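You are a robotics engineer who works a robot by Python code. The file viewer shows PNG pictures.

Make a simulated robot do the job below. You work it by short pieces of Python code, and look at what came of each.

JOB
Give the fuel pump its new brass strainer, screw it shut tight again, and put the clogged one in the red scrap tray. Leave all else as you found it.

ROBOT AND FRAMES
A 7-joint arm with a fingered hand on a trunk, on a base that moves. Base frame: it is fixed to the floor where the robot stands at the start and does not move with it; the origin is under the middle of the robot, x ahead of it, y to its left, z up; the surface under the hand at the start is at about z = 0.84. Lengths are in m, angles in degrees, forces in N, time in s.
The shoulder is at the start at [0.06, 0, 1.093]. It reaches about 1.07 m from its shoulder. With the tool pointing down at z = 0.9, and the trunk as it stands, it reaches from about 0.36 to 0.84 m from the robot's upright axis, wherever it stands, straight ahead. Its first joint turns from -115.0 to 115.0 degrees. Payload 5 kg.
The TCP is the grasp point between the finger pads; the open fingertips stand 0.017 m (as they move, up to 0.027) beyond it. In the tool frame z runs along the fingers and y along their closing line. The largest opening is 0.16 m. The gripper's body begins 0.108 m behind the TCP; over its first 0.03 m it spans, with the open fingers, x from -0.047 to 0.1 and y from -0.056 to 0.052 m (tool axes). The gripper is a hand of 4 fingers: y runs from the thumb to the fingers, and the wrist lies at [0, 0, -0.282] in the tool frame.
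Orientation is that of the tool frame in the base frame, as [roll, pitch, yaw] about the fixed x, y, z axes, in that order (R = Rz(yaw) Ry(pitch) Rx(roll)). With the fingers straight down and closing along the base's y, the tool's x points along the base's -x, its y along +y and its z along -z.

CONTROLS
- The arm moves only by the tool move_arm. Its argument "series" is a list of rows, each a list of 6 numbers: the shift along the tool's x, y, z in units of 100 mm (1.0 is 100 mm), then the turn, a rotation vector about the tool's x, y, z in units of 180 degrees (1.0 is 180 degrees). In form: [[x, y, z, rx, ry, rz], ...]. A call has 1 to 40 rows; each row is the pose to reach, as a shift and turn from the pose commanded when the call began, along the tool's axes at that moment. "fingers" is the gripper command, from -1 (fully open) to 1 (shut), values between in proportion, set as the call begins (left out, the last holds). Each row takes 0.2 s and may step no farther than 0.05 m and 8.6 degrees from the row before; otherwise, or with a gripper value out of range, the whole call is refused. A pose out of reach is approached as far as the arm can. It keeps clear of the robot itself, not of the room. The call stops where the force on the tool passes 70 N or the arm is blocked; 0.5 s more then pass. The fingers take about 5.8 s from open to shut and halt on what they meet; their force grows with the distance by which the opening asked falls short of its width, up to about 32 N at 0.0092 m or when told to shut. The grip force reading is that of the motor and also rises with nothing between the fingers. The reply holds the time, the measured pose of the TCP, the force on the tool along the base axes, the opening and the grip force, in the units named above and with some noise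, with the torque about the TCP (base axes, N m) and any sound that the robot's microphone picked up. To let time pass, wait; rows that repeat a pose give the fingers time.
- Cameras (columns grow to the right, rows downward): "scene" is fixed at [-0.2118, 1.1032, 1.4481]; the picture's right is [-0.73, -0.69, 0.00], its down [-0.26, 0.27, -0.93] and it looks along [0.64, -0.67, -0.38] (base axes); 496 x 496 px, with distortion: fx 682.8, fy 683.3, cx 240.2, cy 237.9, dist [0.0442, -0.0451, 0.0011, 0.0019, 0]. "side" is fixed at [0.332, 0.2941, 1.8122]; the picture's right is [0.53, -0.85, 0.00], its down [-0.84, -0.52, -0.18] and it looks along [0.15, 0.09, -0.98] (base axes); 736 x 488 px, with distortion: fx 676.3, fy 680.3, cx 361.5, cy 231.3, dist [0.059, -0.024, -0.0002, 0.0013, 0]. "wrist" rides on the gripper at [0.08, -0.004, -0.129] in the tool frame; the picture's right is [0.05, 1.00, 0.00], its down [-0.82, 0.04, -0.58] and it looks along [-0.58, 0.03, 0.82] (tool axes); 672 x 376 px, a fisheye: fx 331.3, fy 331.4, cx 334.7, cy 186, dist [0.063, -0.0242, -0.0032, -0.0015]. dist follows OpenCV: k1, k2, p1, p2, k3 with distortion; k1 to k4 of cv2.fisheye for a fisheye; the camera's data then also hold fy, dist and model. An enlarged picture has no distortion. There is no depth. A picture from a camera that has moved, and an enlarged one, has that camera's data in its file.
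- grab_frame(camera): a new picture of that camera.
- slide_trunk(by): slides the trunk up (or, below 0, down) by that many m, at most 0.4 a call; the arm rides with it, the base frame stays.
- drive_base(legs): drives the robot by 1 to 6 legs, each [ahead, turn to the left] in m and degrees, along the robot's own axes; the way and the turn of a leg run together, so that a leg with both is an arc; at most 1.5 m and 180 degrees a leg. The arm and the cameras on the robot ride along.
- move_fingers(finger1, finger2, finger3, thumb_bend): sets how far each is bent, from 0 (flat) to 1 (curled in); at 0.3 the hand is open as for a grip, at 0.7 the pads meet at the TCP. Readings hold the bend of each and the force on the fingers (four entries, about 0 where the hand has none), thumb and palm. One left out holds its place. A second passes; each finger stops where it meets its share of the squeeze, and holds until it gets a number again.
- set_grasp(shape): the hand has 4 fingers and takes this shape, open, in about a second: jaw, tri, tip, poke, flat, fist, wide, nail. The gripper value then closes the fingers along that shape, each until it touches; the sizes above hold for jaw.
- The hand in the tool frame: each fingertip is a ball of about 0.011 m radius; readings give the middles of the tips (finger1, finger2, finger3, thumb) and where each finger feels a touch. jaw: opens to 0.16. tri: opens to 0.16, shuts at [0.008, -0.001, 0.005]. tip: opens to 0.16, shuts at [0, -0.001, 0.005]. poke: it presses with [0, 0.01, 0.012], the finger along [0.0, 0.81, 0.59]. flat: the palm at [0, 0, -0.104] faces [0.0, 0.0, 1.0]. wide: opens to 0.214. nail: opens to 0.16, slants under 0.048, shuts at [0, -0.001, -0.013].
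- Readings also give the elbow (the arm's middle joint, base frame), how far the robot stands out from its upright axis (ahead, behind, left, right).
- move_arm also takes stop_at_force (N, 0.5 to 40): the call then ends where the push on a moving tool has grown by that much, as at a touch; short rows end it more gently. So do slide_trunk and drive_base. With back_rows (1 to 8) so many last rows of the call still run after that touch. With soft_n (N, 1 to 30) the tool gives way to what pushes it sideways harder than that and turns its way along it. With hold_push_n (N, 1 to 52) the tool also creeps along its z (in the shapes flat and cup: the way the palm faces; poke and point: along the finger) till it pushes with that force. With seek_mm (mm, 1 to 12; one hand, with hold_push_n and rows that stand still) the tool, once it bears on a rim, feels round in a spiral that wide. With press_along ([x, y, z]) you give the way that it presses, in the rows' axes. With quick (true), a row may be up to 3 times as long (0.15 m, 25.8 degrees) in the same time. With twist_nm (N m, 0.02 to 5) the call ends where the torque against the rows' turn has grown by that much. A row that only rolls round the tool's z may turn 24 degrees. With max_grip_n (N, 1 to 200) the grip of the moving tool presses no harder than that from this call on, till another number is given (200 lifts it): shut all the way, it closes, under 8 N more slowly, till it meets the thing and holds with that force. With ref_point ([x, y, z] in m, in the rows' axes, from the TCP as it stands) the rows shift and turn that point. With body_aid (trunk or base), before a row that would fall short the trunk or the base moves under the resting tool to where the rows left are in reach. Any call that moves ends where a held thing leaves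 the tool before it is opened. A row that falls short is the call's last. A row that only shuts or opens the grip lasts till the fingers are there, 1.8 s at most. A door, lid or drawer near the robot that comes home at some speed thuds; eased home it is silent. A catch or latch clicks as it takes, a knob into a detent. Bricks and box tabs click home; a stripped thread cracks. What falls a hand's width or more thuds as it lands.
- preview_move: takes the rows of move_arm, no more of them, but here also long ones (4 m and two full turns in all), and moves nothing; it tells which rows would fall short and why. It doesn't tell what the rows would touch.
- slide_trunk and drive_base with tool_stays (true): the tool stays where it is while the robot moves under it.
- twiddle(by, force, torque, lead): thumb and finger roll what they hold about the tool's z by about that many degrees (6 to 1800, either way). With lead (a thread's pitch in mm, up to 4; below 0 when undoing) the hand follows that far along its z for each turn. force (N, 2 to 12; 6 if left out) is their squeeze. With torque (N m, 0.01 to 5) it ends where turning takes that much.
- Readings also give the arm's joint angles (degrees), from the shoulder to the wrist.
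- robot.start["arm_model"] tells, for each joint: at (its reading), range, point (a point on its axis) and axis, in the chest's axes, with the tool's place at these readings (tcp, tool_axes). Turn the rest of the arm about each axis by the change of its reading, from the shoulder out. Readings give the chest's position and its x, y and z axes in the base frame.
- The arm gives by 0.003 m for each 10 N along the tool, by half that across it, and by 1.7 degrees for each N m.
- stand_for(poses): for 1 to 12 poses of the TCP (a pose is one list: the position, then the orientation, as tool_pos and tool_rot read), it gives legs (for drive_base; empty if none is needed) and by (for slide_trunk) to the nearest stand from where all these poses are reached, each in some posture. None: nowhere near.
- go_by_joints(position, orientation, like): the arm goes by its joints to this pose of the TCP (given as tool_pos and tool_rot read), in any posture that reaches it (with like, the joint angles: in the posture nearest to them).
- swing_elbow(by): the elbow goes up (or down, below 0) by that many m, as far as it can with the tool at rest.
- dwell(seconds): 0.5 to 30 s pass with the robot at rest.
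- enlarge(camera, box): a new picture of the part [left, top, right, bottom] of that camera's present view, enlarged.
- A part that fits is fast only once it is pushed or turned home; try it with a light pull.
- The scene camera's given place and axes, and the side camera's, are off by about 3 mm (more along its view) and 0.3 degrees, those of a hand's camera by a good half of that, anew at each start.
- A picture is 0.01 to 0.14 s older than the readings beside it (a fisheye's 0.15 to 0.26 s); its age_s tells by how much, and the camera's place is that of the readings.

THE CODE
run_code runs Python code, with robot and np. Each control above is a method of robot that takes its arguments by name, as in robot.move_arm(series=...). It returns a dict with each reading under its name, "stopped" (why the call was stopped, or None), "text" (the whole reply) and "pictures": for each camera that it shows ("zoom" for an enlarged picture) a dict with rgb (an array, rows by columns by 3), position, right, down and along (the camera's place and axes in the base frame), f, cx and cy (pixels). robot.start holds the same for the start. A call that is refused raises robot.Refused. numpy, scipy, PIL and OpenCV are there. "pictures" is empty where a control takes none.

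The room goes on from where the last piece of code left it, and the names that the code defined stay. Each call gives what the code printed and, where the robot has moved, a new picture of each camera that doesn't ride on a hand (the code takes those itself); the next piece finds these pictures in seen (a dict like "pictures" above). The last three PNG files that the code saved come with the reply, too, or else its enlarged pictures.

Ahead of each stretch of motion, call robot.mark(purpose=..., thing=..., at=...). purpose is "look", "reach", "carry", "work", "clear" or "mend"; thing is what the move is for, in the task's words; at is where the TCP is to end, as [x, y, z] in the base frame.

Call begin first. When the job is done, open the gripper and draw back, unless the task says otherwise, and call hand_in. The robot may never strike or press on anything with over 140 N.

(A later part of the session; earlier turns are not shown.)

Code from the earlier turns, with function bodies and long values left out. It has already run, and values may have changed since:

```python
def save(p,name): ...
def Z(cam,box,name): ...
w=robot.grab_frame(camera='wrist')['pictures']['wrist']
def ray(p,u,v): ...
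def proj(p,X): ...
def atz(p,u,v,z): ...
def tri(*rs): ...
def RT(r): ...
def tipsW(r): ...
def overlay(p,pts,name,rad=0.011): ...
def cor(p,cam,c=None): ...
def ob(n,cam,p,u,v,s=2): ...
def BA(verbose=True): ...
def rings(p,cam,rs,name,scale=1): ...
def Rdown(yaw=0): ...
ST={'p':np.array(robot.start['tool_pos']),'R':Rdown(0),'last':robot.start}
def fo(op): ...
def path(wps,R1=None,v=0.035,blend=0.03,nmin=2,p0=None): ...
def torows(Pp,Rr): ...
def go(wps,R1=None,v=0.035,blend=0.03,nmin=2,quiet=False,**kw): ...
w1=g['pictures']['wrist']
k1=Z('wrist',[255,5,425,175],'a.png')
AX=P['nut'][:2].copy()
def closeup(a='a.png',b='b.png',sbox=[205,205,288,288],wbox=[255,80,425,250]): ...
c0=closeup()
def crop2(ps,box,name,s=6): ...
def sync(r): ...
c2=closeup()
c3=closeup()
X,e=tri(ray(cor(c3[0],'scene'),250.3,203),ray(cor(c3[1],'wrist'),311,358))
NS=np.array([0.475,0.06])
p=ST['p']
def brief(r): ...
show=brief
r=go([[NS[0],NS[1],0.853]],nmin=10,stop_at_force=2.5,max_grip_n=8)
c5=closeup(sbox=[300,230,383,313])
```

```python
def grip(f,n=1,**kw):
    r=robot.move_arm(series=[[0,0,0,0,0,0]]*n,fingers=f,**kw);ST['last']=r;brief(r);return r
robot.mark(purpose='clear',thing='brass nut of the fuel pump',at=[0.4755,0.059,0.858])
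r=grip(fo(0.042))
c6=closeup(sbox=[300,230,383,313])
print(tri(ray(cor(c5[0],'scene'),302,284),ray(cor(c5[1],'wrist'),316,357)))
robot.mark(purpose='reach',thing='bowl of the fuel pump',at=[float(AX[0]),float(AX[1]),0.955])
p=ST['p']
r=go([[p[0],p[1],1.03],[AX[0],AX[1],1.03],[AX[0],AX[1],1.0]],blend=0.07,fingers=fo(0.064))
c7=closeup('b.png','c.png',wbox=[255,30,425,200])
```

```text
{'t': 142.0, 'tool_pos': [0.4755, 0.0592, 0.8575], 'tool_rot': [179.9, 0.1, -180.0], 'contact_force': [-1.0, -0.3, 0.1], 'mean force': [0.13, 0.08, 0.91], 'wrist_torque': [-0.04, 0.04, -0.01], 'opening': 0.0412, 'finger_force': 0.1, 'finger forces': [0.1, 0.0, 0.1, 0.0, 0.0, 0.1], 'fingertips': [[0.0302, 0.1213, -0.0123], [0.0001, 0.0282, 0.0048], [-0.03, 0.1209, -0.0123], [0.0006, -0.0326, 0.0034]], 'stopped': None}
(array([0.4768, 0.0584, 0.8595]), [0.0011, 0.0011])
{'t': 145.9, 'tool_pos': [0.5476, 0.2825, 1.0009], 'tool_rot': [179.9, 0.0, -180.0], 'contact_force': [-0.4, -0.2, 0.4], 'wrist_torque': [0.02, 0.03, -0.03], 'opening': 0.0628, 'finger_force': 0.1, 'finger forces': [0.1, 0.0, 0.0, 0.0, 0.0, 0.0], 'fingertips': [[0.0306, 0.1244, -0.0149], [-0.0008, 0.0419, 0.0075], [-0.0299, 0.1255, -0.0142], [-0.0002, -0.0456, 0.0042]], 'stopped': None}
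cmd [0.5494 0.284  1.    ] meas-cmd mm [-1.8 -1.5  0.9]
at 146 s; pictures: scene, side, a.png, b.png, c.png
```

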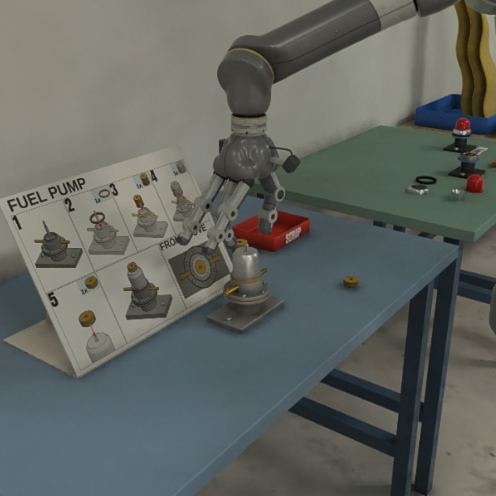

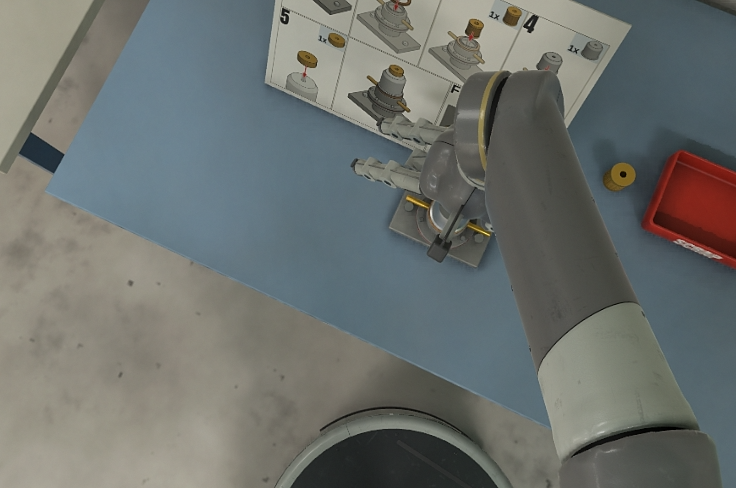

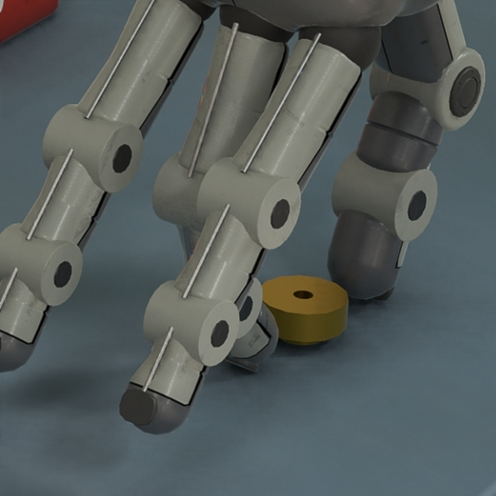

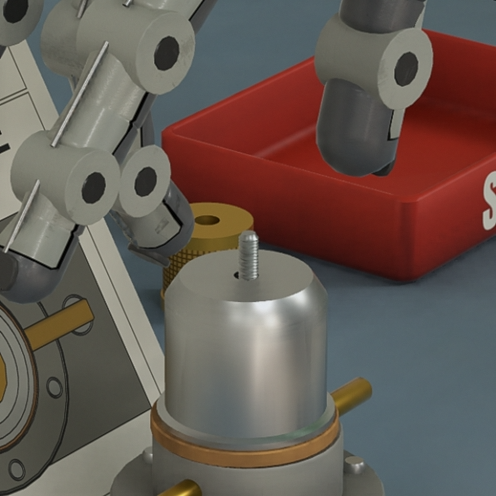

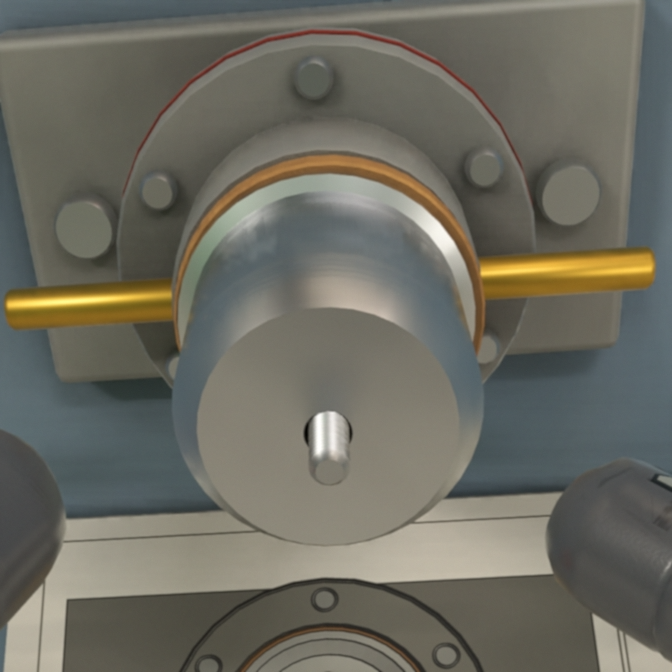

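```python
print('stud tip',tri(ray(cor(c7[0],'scene'),248,233),ray(cor(c7[1],'wrist'),329.5,471)))
print('bowl hole',tri(ray(cor(c7[0],'scene'),246,275),ray(cor(c7[1],'wrist'),328,432)))
def off(): return np.array(ST['last']['tool_pos'])-ST['p']
tgt=np.array([0.5497,0.2852,0.956])
r=go([tgt-off()*0.7],v=0.02,nmin=5)
c8=closeup()
```

```text
stud tip (array([0.5512, 0.2825, 0.9772]), [0.0, 0.0])
bowl hole (array([0.5519, 0.2824, 0.9633]), [0.0001, 0.0001])
{'t': 147.2, 'tool_pos': [0.5505, 0.2857, 0.955], 'tool_rot': [180.0, 0.0, -180.0], 'contact_force': [-0.3, -0.8, 0.8], 'wrist_torque': [0.01, 0.04, 0.02], 'opening': 0.0628, 'finger_force': 0.0, 'finger forces': [0.0, 0.0, 0.0, 0.0, 0.0, 0.1], 'fingertips': [[0.0306, 0.1244, -0.0149], [-0.0008, 0.0419, 0.0075], [-0.0299, 0.1255, -0.0142], [-0.0002, -0.0456, 0.0042]], 'stopped': None}
cmd [0.551  0.2863 0.9554] meas-cmd mm [-0.5 -0.6 -0.4]
at 147 s; pictures: scene, side, a.png, b.png
```

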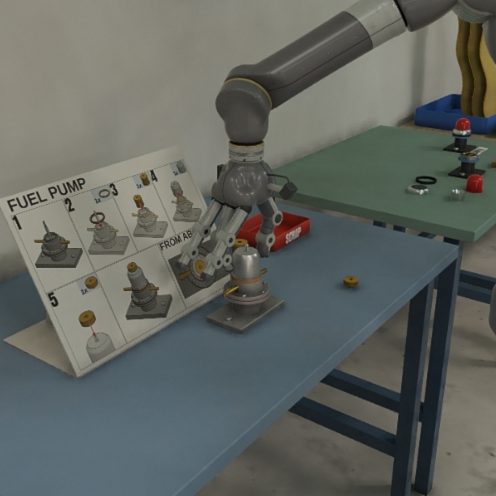

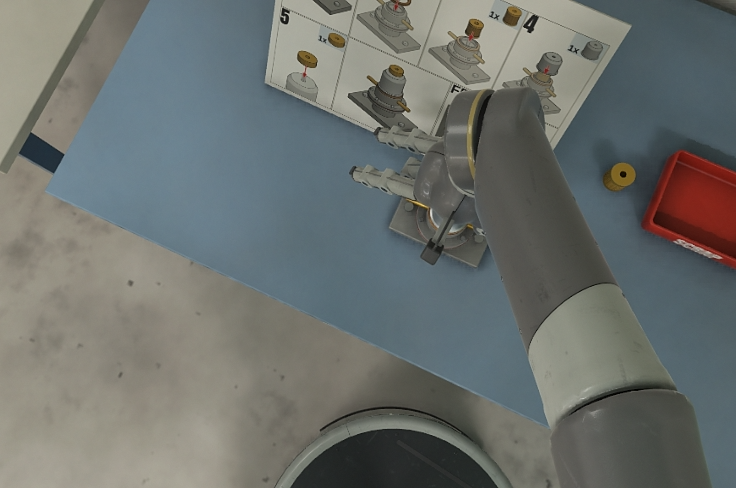

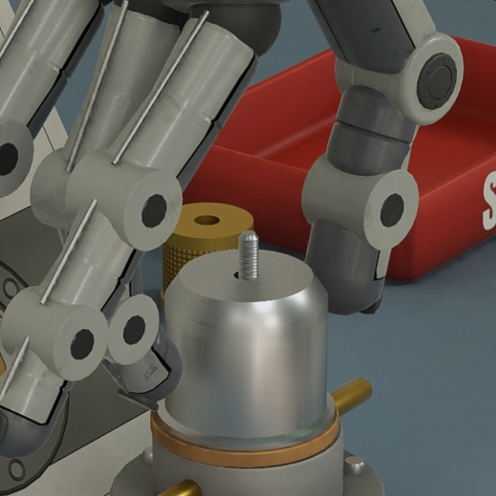

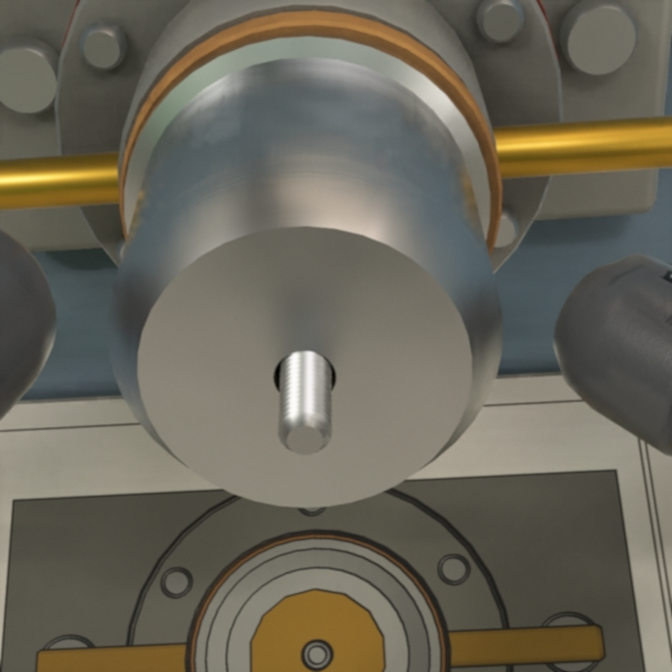

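```python
def camtool(p,r):
    R=RT(r);return R.T@(p['position']-np.array(r['tool_pos'])),R.T@p['along'],R.T@p['right']
print(camtool(c8[1],r),camtool(w,robot.start))
print('stud tip',tri(ray(cor(c8[0],'scene'),248,233),ray(cor(c8[1],'wrist'),305,438)))
print('bowl hole',tri(ray(cor(c8[0],'scene'),246,275),ray(cor(c8[1],'wrist'),305,378)))
r=grip(1,max_grip_n=12)
c9=closeup(); r9=r
print(camtool(c9[1],r))
```

```text
(array([ 0.0808, -0.004 , -0.1284]), array([-0.5765,  0.0307,  0.8165]), array([0.0531, 0.9986, 0.    ])) (array([ 0.0804, -0.0043, -0.1275]), array([-0.5773,  0.0305,  0.8159]), array([ 0.0504,  0.9988, -0.0017]))
stud tip (array([0.5483, 0.2846, 0.978 ]), [0.001, 0.001])
bowl hole (array([0.5493, 0.2845, 0.9643]), [0.0007, 0.0007])
{'t': 148.7, 'tool_pos': [0.5504, 0.286, 0.9547], 'tool_rot': [179.9, 0.1, -180.0], 'contact_force': [-0.1, -0.3, -0.2], 'mean force': [-0.05, 0.1, -0.03], 'wrist_torque': [0.02, 0.02, 0.03], 'opening': 0.0456, 'finger_force': 12.1, 'finger forces': [0.0, 10.6, 0.1, 0.0, 10.7, 0.1], 'fingertips': [[0.0308, 0.1129, -0.0053], [0.0007, 0.0319, 0.0055], [-0.0293, 0.1141, -0.0066], [-0.0001, -0.0358, 0.0041]], 'touch': [None, [0.0015, 0.0252, 0.0065], None, [-0.0012, -0.0257, 0.0037]], 'stopped': None}
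(array([ 0.0807, -0.0039, -0.1285]), array([-0.5759,  0.0302,  0.8169]), array([0.0535, 0.9985, 0.0009]))
at 149 s; pictures: scene, side, a.png, b.png
```

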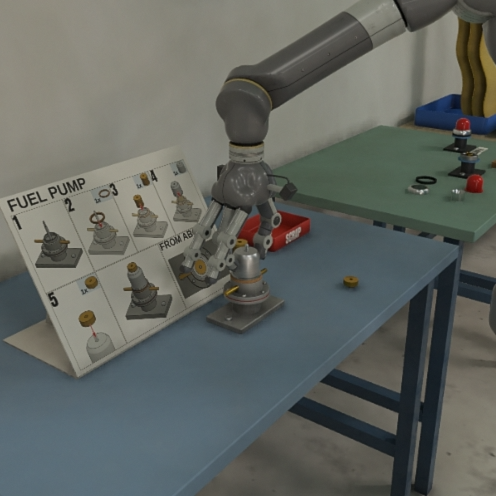

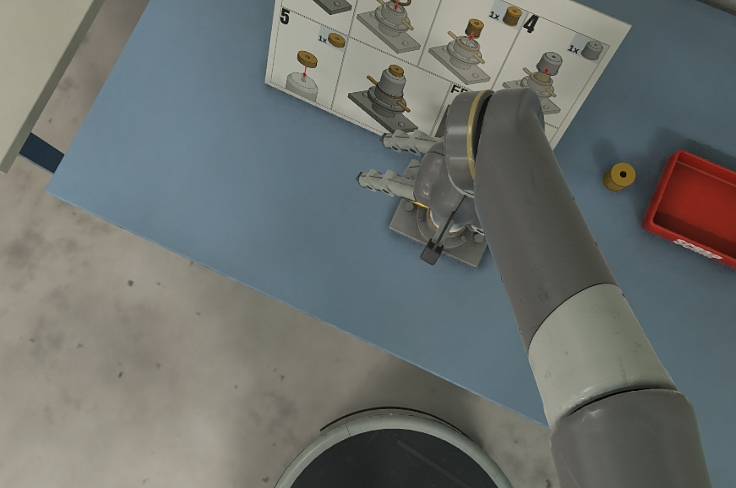

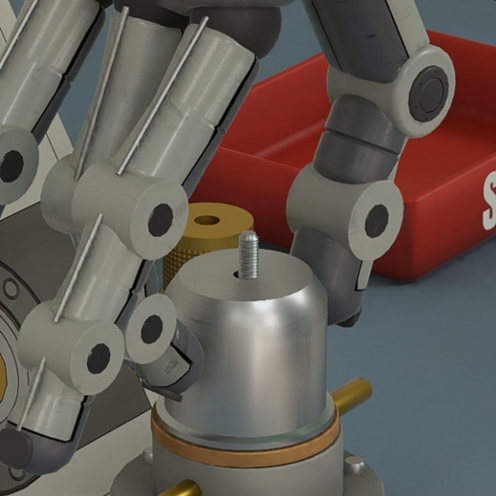

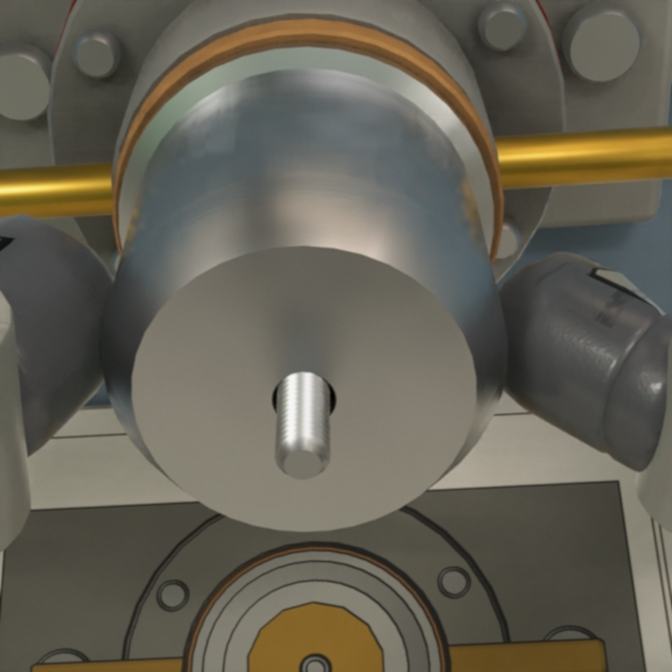

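```python
print(ray(w1,336,124)[1],ray(k1,320.5,492)[1])
print('stud tip',tri(ray(cor(c9[0],'scene'),248,233),ray(cor(c9[1],'wrist'),303.5,464)))
print('bowl hole',tri(ray(cor(c9[0],'scene'),246,275),ray(cor(c9[1],'wrist'),304,399)))
BS=np.array([0.575,0.05])
robot.mark(purpose='carry',thing='bowl of the fuel pump',at=[0.575,0.05,0.877])
p=ST['p'].copy()
r=go([[p[0],p[1],1.03]],v=0.012,stop_at_force=10)
c10=closeup(sbox=[200,195,293,288])
```

```text
[ 0.4153  0.0247 -0.9094] [ 0.4163  0.0261 -0.9089]
stud tip (array([0.5498, 0.2844, 0.9784]), [0.0003, 0.0003])
bowl hole (array([0.5507, 0.2843, 0.9645]), [0.0004, 0.0004])
{'t': 152.3, 'tool_pos': [0.5503, 0.2845, 1.031], 'tool_rot': [179.9, 0.1, -180.0], 'contact_force': [-0.1, 0.5, -0.2], 'wrist_torque': [-0.03, -0.03, 0.02], 'opening': 0.0456, 'finger_force': 11.8, 'finger forces': [0.1, 11.1, 0.0, 0.0, 11.1, 0.0], 'fingertips': [[0.0299, 0.0945, 0.0036], [0.0007, 0.0319, 0.0055], [-0.0301, 0.0951, 0.0037], [-0.0001, -0.0358, 0.0041]], 'touch': [None, [0.0014, 0.0253, 0.0061], None, [-0.0007, -0.0265, 0.0043]], 'stopped': None}
cmd [0.551  0.2863 1.03  ] meas-cmd mm [-0.7 -1.8  1. ]
at 152 s; pictures: scene, side, a.png, b.png
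```

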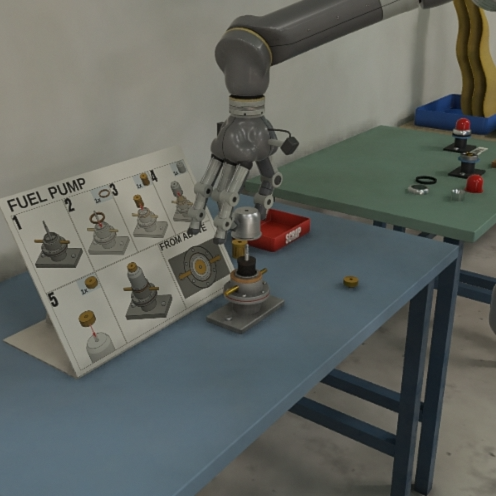

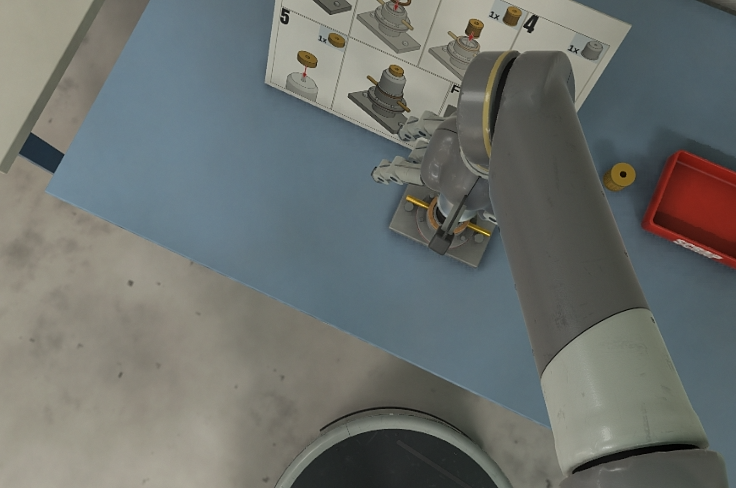

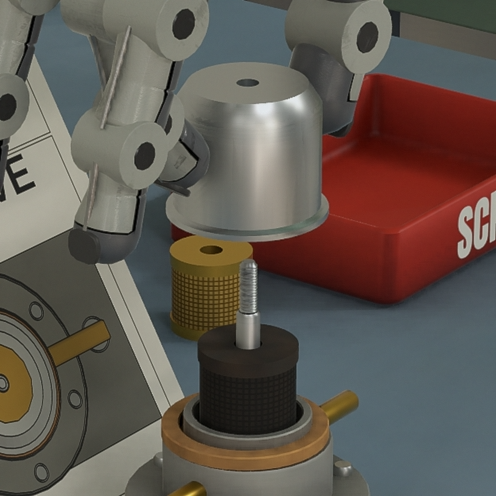

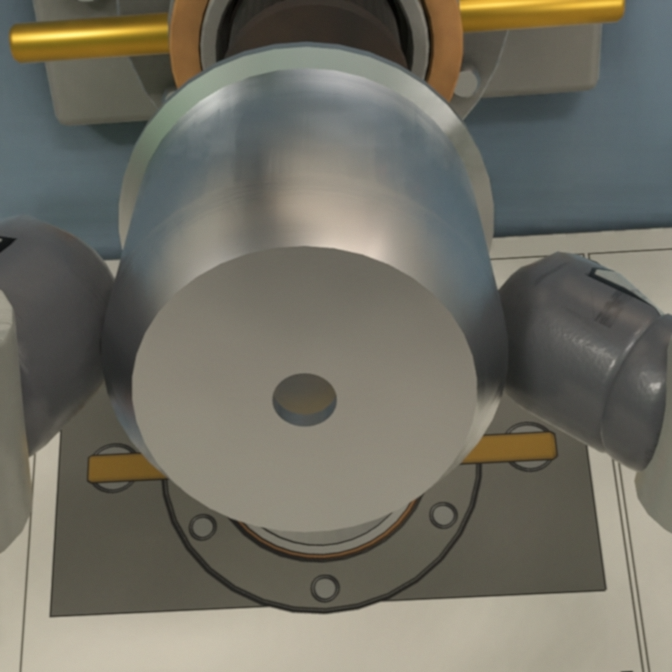

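```python
r=go([[BS[0],BS[1],1.03],[BS[0],BS[1],0.884]],blend=0.08,v=0.032,quiet=True)
r=go([[BS[0],BS[1],0.871]],nmin=8,stop_at_force=2.5)
c11=closeup(sbox=[275,205,358,288]); r11=r
o1=Z('side',[387,172,510,254],'c.png')
o2=robot.enlarge(camera='scene',box=[205,228,288,311])['pictures']['zoom']
```

```text
cmd [0.575 0.05  0.884] meas-cmd mm [-1.2 -0.4 -0.6]
{'t': 158.0, 'tool_pos': [0.5757, 0.0491, 0.8745], 'tool_rot': [-179.8, -0.2, -179.9], 'contact_force': [1.0, 0.4, 0.3], 'wrist_torque': [0.01, 0.0, 0.01], 'opening': 0.0456, 'finger_force': 11.7, 'finger forces': [0.0, 11.3, 0.1, 0.1, 11.7, 0.0], 'fingertips': [[0.0299, 0.0945, 0.0036], [0.0007, 0.0319, 0.0055], [-0.0301, 0.0951, 0.0037], [-0.0001, -0.0358, 0.0041]], 'touch': [None, [0.0002, 0.0248, 0.0062], None, [-0.0005, -0.0261, 0.0042]], 'stopped': "stopped in row 8: the force on the tool changed by as much as was asked; the commanded pose now lies on the row's line, as far along as the tool got"}
  >> stopped in row 8: the force on the tool changed by as much as was asked; the commanded pose now lies on the row's line, as far along as the tool got
cmd [0.5757 0.0491 0.8745] meas-cmd mm [0. 0. 0.]
at 158 s; pictures: scene, side, a.png, b.png, c.png
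```

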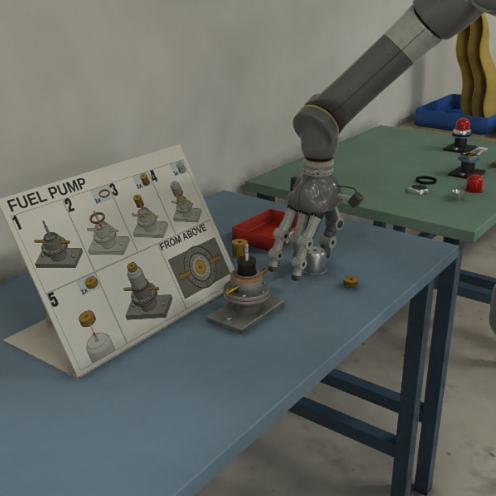

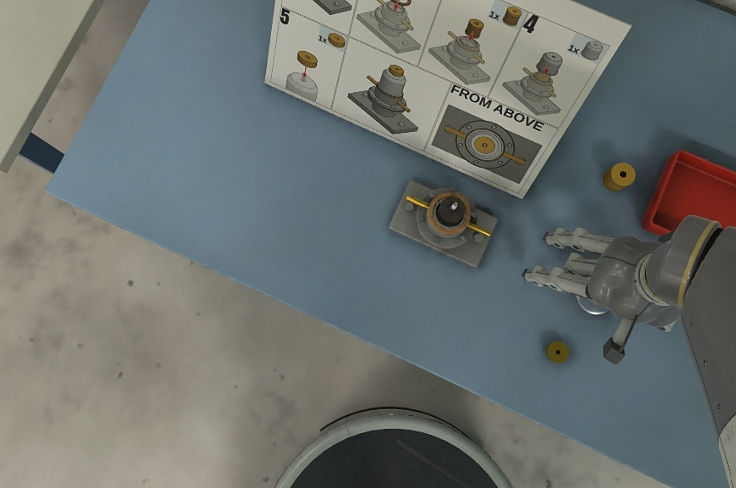

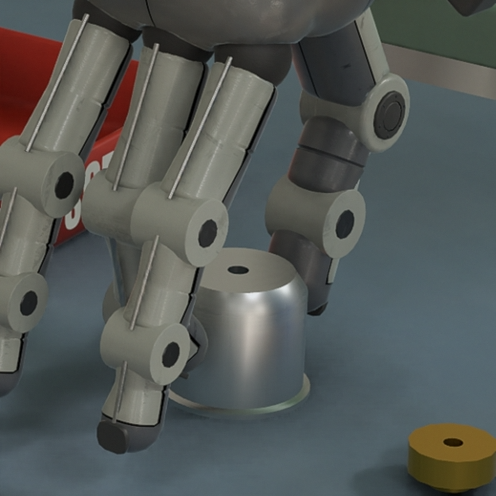

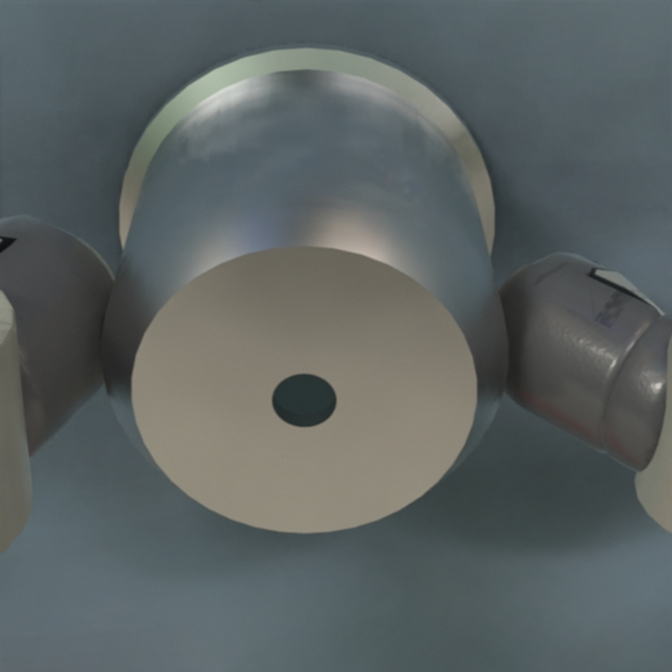

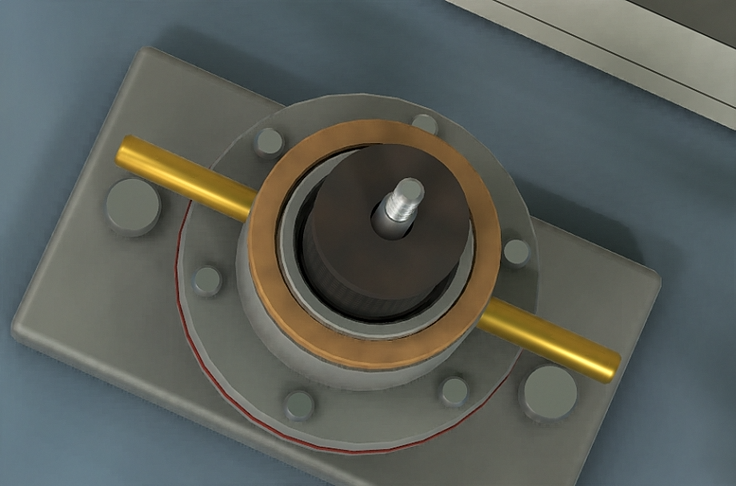

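```python
rs=[(AX[0],AX[1],.9485,.017),(AX[0],AX[1],.9435,.017),(AX[0],AX[1],.9235,.022)]
rings(o2,'scene',rs,'a.png',2);rings(o1,'side',rs,'b.png')
print(atz(cor(o1,'side'),392.5,220,.9485))
```

```text
[0.5493 0.2837 0.9485]
at 158 s; pictures: a.png, b.png
```

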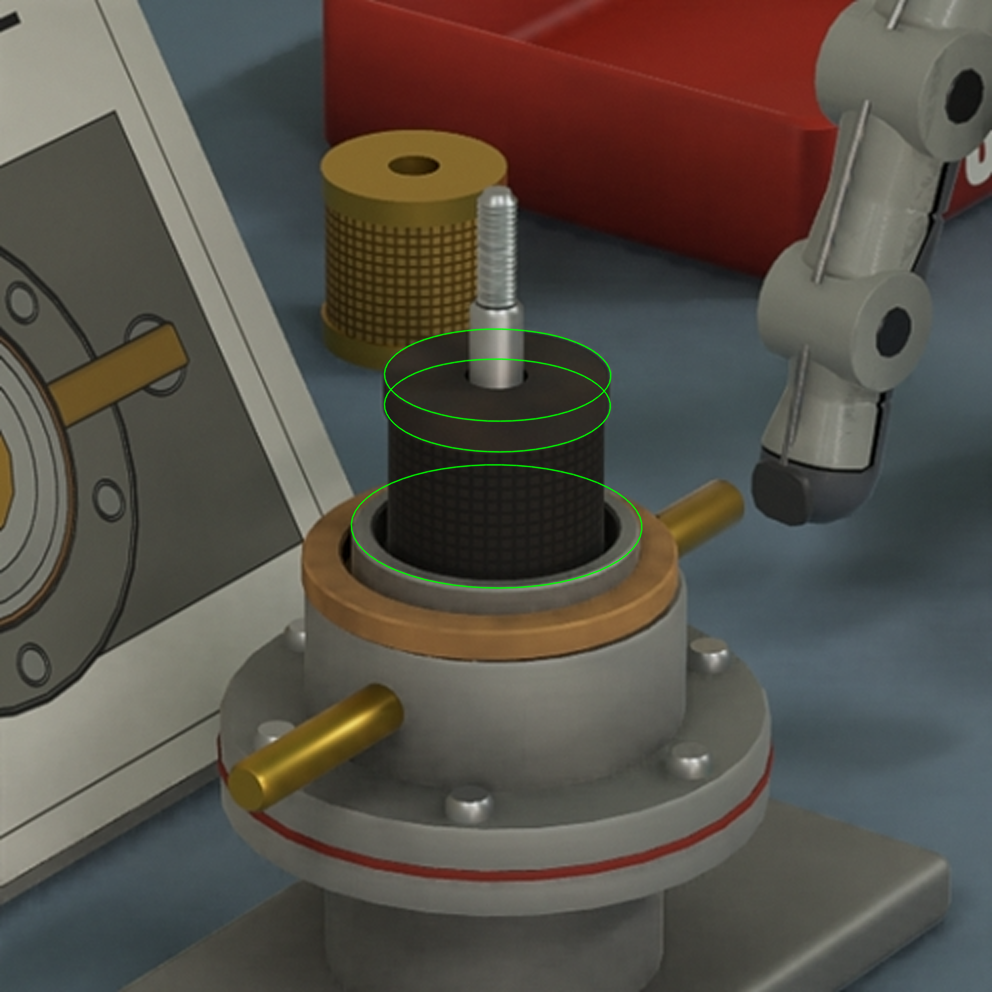

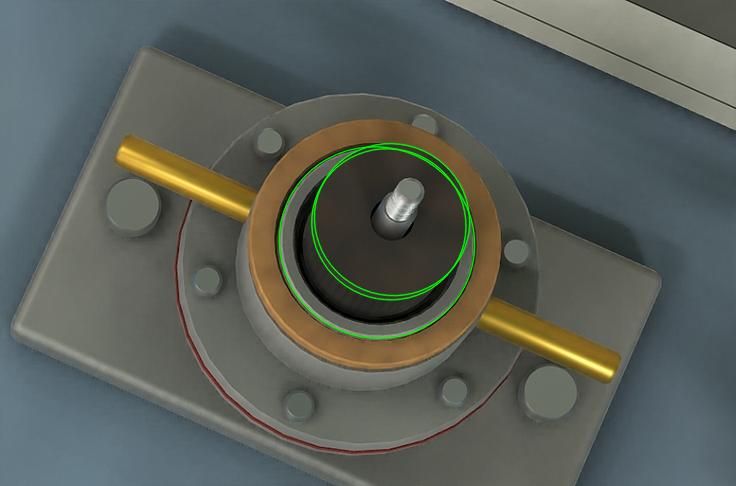

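```python
robot.mark(purpose='clear',thing='bowl of the fuel pump',at=[0.5757,0.049,0.8745])
r=grip(fo(0.060)); r12=r
c12=closeup(sbox=[275,205,358,288])
robot.mark(purpose='reach',thing='clogged strainer',at=[0.5497,0.285,0.9445])
p=ST['p'].copy()
tg=np.array([0.5502,0.2852,0.9452])
r=go([[p[0],p[1],1.035],[tg[0],tg[1],1.035],tg],blend=0.06,v=0.032)
c13=closeup('b.png','c.png')
```

```text
{'t': 159.5, 'tool_pos': [0.575, 0.0507, 0.8746], 'tool_rot': [-179.7, -0.2, -179.9], 'contact_force': [-0.5, -0.6, -0.2], 'mean force': [-0.08, -0.49, 0.53], 'wrist_torque': [-0.02, 0.0, 0.0], 'opening': 0.0596, 'finger_force': 0.2, 'finger forces': [0.0, 0.1, 0.0, 0.0, 0.0, 0.0], 'fingertips': [[0.0306, 0.1236, -0.014], [0.0002, 0.0404, 0.006], [-0.0297, 0.1206, -0.0121], [-0.0001, -0.0419, 0.0041]], 'stopped': None}
{'t': 164.2, 'tool_pos': [0.5474, 0.2849, 0.9453], 'tool_rot': [-179.7, -0.2, -179.9], 'contact_force': [0.3, 0.1, -0.5], 'wrist_torque': [0.01, 0.01, 0.0], 'opening': 0.0598, 'finger_force': 0.1, 'finger forces': [0.0, 0.0, 0.0, 0.0, 0.1, 0.1], 'fingertips': [[0.0308, 0.1247, -0.0143], [0.0002, 0.0404, 0.006], [-0.0302, 0.1253, -0.0145], [-0.0001, -0.0419, 0.0041]], 'stopped': None}
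cmd [0.5502 0.2852 0.9452] meas-cmd mm [-2.8 -0.3  0.1]
at 164 s; pictures: scene, side, a.png, b.png, c.png
```

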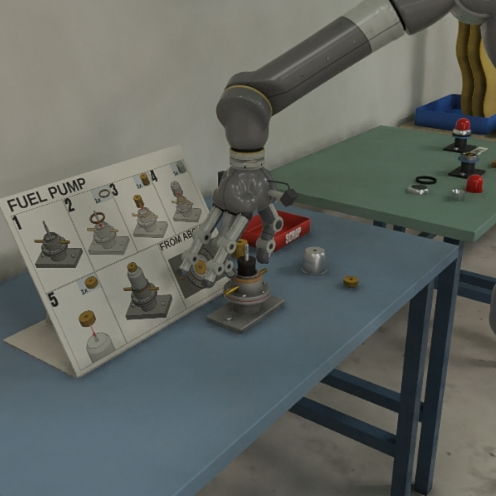

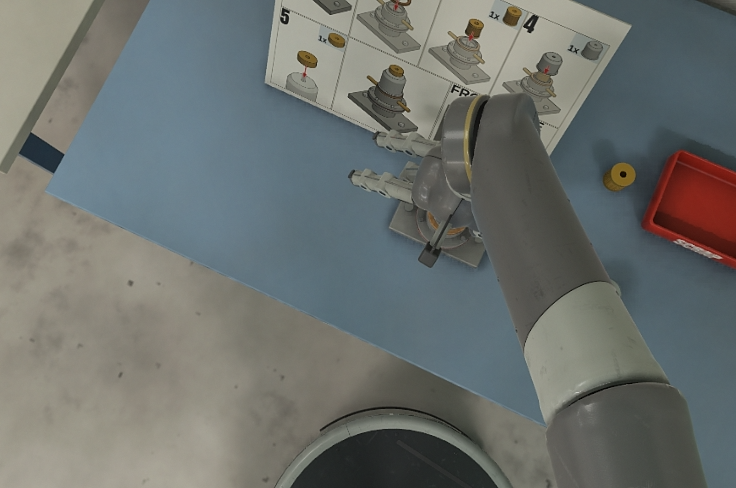

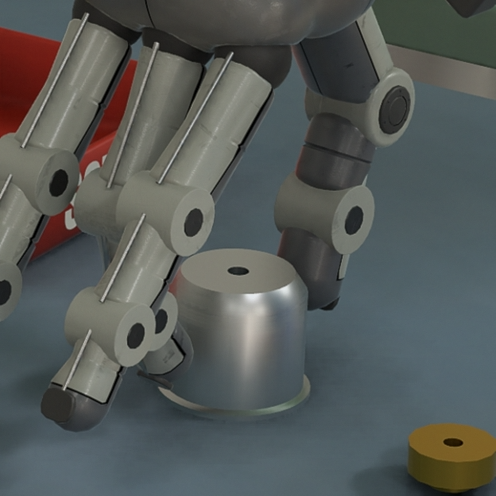

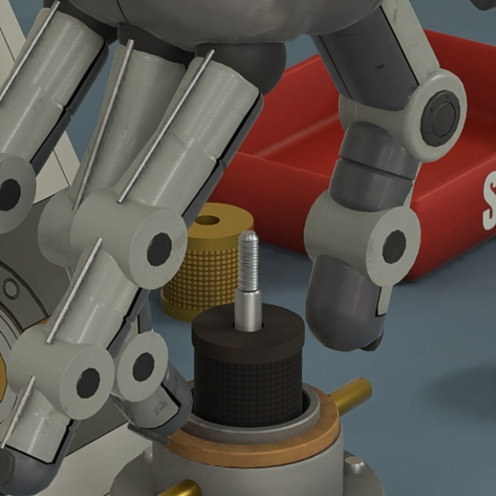

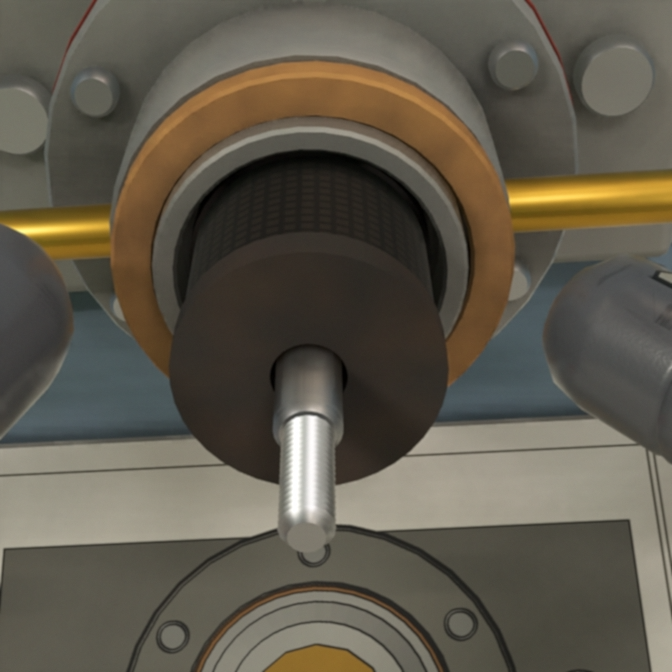

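```python
sync(r)
r=go([[0.5495,0.2850,0.9450]],R1=Rdown(0),nmin=2,fingers=fo(0.04),quiet=True)
r=grip(1,max_grip_n=10); r14=r
c14=closeup()
print('stud tip',tri(ray(cor(c14[0],'scene'),248,233),ray(cor(c14[1],'wrist'),*proj(cor(c14[1],'wrist'),[0.5496,0.2842,0.9784])[0])),proj(cor(c14[1],'wrist'),[0.5496,0.2842,0.9784]))
```

```text
cmd [0.5495 0.285  0.945 ] meas-cmd mm [ 0.5 -0.1 -0.2]
{'t': 166.4, 'tool_pos': [0.55, 0.2854, 0.9444], 'tool_rot': [179.8, 0.1, -179.9], 'contact_force': [0.3, -0.8, 0.5], 'mean force': [0.14, -0.23, 0.02], 'wrist_torque': [0.03, 0.01, 0.03], 'opening': 0.0299, 'finger_force': 10.0, 'finger forces': [0.0, 8.5, 0.0, 0.0, 8.5, 0.0], 'fingertips': [[0.0294, 0.1077, -0.0018], [0.0001, 0.023, 0.0062], [-0.0303, 0.108, -0.0007], [0.0, -0.0289, 0.0043]], 'touch': [None, [0.0014, 0.0157, 0.0066], None, [-0.0008, -0.0181, 0.004]], 'stopped': None}
stud tip (array([0.5497, 0.2842, 0.9782]), [0.0001, 0.0001]) [[318.7651 517.5999]]
at 166 s; pictures: scene, side, a.png, b.png
```

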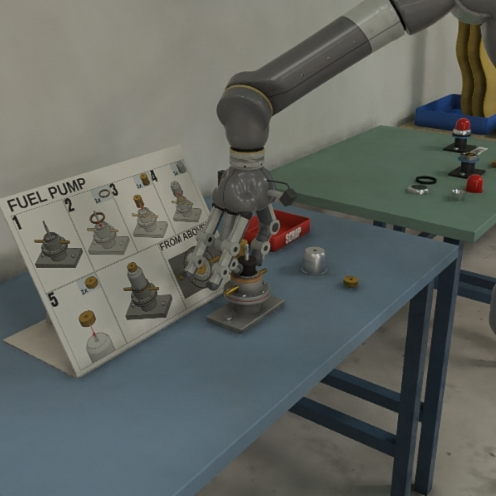

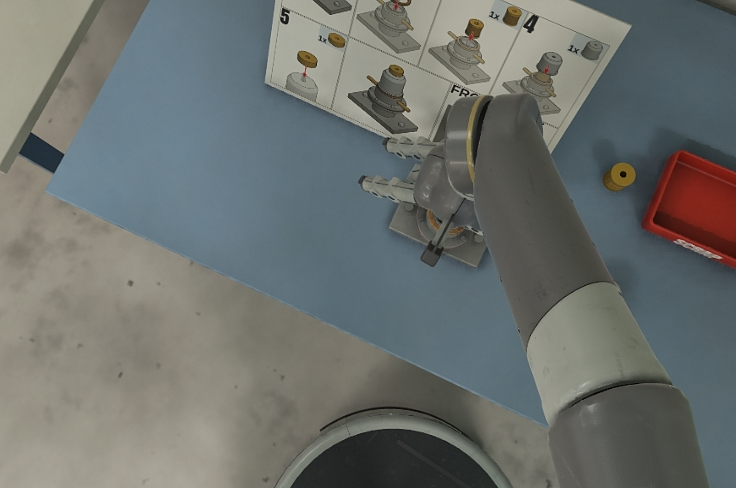

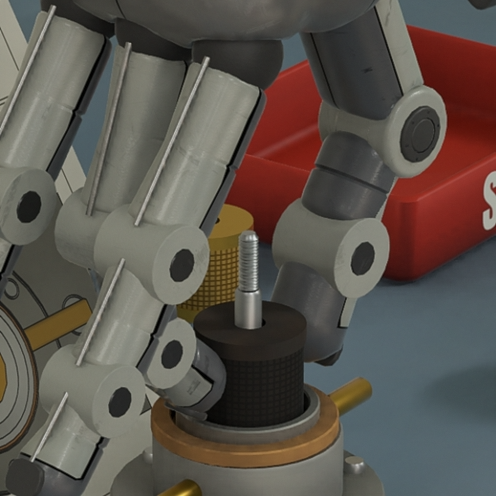

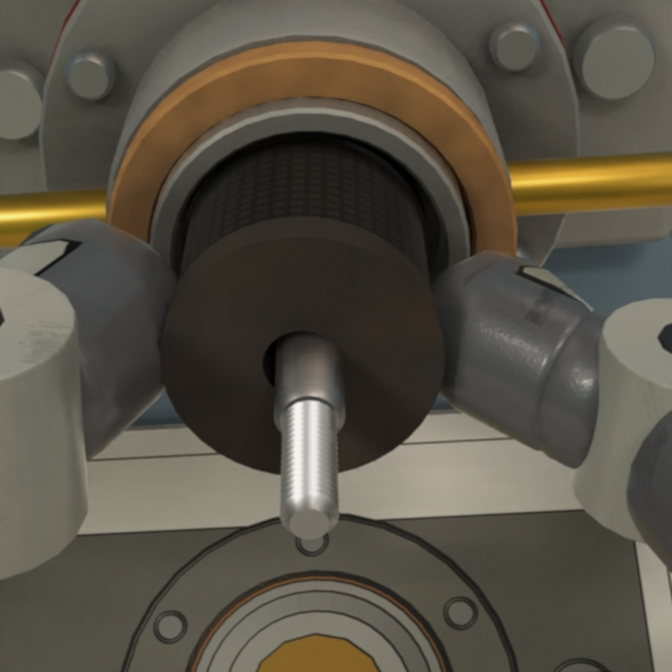

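```python
robot.mark(purpose='carry',thing='clogged strainer',at=[0.761,-0.019,0.874])
p=ST['p'].copy()
r=go([[p[0],p[1]+0.0007,1.026]],v=0.012,stop_at_force=10)
c15=closeup(sbox=[200,195,293,288]); r15=r
tz=Z('scene',[228,190,318,280],'c.png')
print(proj(cor(tz,'scene'),[[0.6948,0.0401,0.876],[0.8084,0.0534,0.876],[0.8288,-0.1021,0.876],[0.7162,-0.1147,0.876]]))
```

```text
{'t': 170.2, 'tool_pos': [0.5513, 0.2861, 1.0258], 'tool_rot': [179.8, 0.2, -179.9], 'contact_force': [0.3, 0.2, -0.9], 'wrist_torque': [0.04, -0.03, 0.0], 'opening': 0.0299, 'finger_force': 9.6, 'finger forces': [0.0, 8.5, 0.0, 0.0, 8.6, 0.0], 'fingertips': [[0.0301, 0.1097, -0.0014], [0.0001, 0.023, 0.0062], [-0.0308, 0.1089, -0.002], [0.0, -0.0289, 0.0043]], 'touch': [None, [0.0004, 0.0161, 0.0055], None, [-0.0012, -0.0175, 0.0041]], 'stopped': None}
cmd [0.5495 0.2857 1.026 ] meas-cmd mm [ 1.8  0.4 -0.2]
[[251.7159 266.0153]
 [ 25.4472 203.283 ]
 [233.9862 101.3105]
 [449.2317 155.387 ]]
at 170 s; pictures: scene, side, a.png, b.png, c.png
```

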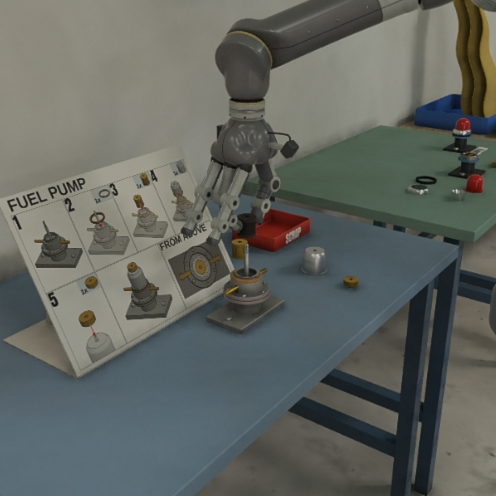

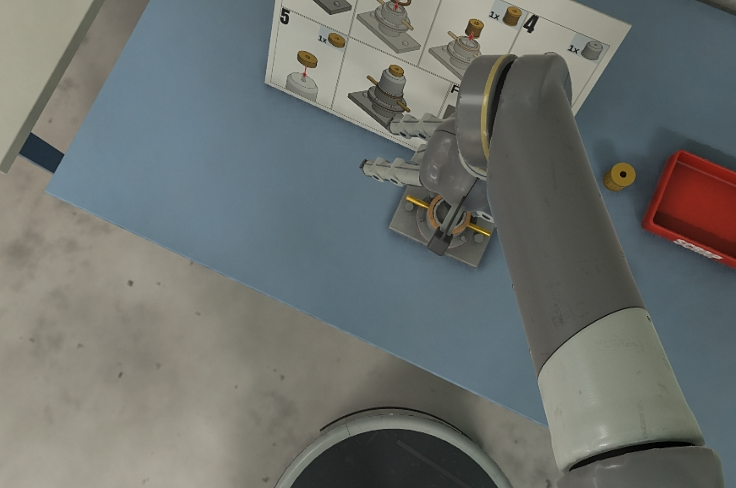

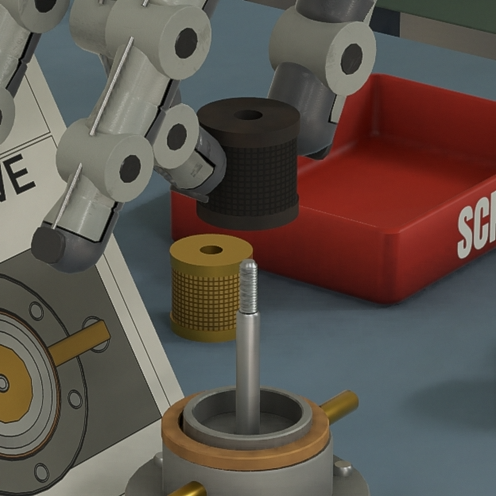

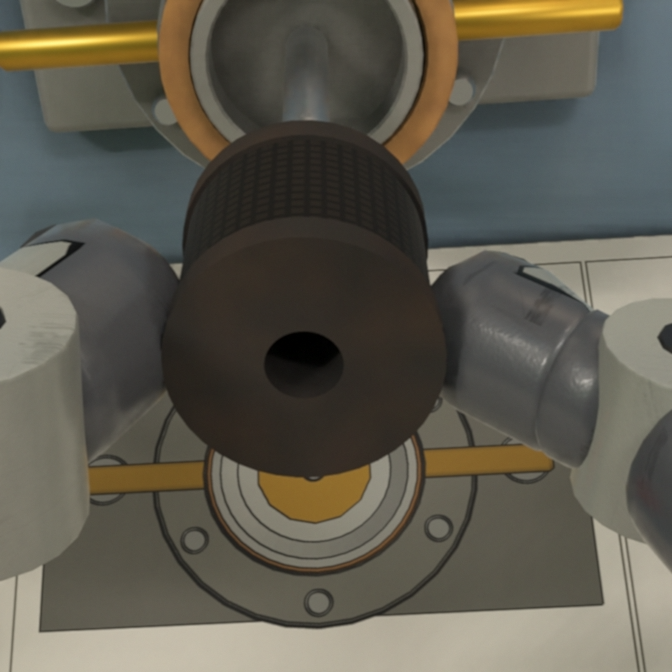

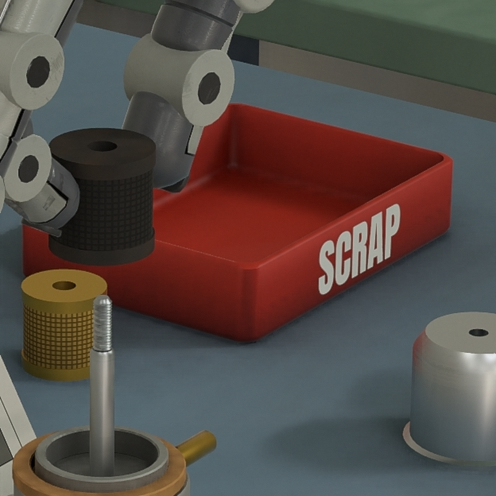

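```python
def seg(a,b,n=6): return [np.array(a)+(np.array(b)-np.array(a))*t for t in np.linspace(0,1,n)]
HP=[]
for x in (.03,-.03):
    HP+=[(q,.015) for q in seg([x,.045,-.11],[x,.125,-.015])]+[(q,.014) for q in seg([x,.045,-.11],[x,.095,.005])]
HP+=[(q,.016) for q in seg([0,-.045,-.11],[0,-.07,-.05])+seg([0,-.07,-.05],[0,-.04,.004])]
HP+=[(np.array([0,0,-.14]),.065),(np.array([.088,0,-.138]),.028),(np.array([-.06,0,-.15]),.025),(np.array([0,0,-.22]),.05),(np.array([0,0,-.29]),.07)]
HPp=np.array([h[0] for h in HP]);HPr=np.array([h[1] for h in HP])
b0=np.array([0.6421,0.2036,0.843]);bu=np.array([0.7919,0.2213,1.1034])-b0;bl=np.array([0.5945,0.6201,0.843])-b0
BP=np.array([b0+a*bu+b*bl for a in np.linspace(0,1,40) for b in np.linspace(0,1,50)])
from scipy.spatial import cKDTree
BT=cKDTree(BP); STUD=cKDTree(np.array(seg([AX[0],AX[1],.92],[AX[0],AX[1],.9785],15)))
def clear(wps,R1=None,v=0.035,blend=0.03):
    Pp,Rr=path(wps,R1,v,blend)
    db=[(BT.query(p+HPp@R.T)[0]-HPr).min() for p,R in zip(Pp,Rr)]
    ds=[(STUD.query(p+HPp@R.T)[0]-HPr).min() for p,R in zip(Pp,Rr)]
    print('rows',len(Pp),'board',round(min(db),3),'stud',round(min(ds),3))
    print(robot.preview_move(series=torows(Pp,Rr))['text'])
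    return min(db),min(ds)
sync(r)
TS=np.array([0.7606,-0.019])
wp=[[0.58,0.08,1.028],[TS[0],TS[1],0.97],[TS[0],TS[1],0.892]]
d=clear(wp,Rdown(-35),0.034,0.07)
if min(d)>0.015:
    r=go(wp,Rdown(-35),0.034,0.07)
    c16=closeup(sbox=[228,170,318,260],wbox=[170,30,500,330])
```

```text
rows 21 board 0.054 stud 0.03
every row is in reach
fingertips at the last pose, as now bent (base frame): [[0.798, 0.088, 0.894], [0.773, 0.0, 0.885], [0.847, 0.053, 0.894], [0.744, -0.042, 0.887]]
{'t': 174.8, 'tool_pos': [0.7588, -0.0183, 0.8893], 'tool_rot': [-179.8, -0.2, 144.9], 'contact_force': [-0.2, -0.6, -0.6], 'wrist_torque': [0.03, 0.03, 0.0], 'opening': 0.0299, 'finger_force': 10.2, 'finger forces': [0.0, 8.5, 0.0, 0.0, 8.5, 0.0], 'fingertips': [[0.0301, 0.1097, -0.0014], [0.0001, 0.023, 0.0062], [-0.0308, 0.1089, -0.002], [0.0, -0.0289, 0.0043]], 'touch': [None, [0.0012, 0.0168, 0.0056], None, [-0.0011, -0.0176, 0.004]], 'stopped': None}
cmd [ 0.7606 -0.019   0.892 ] meas-cmd mm [-1.8  0.7 -2.7]
at 175 s; pictures: scene, side, a.png, b.png
```

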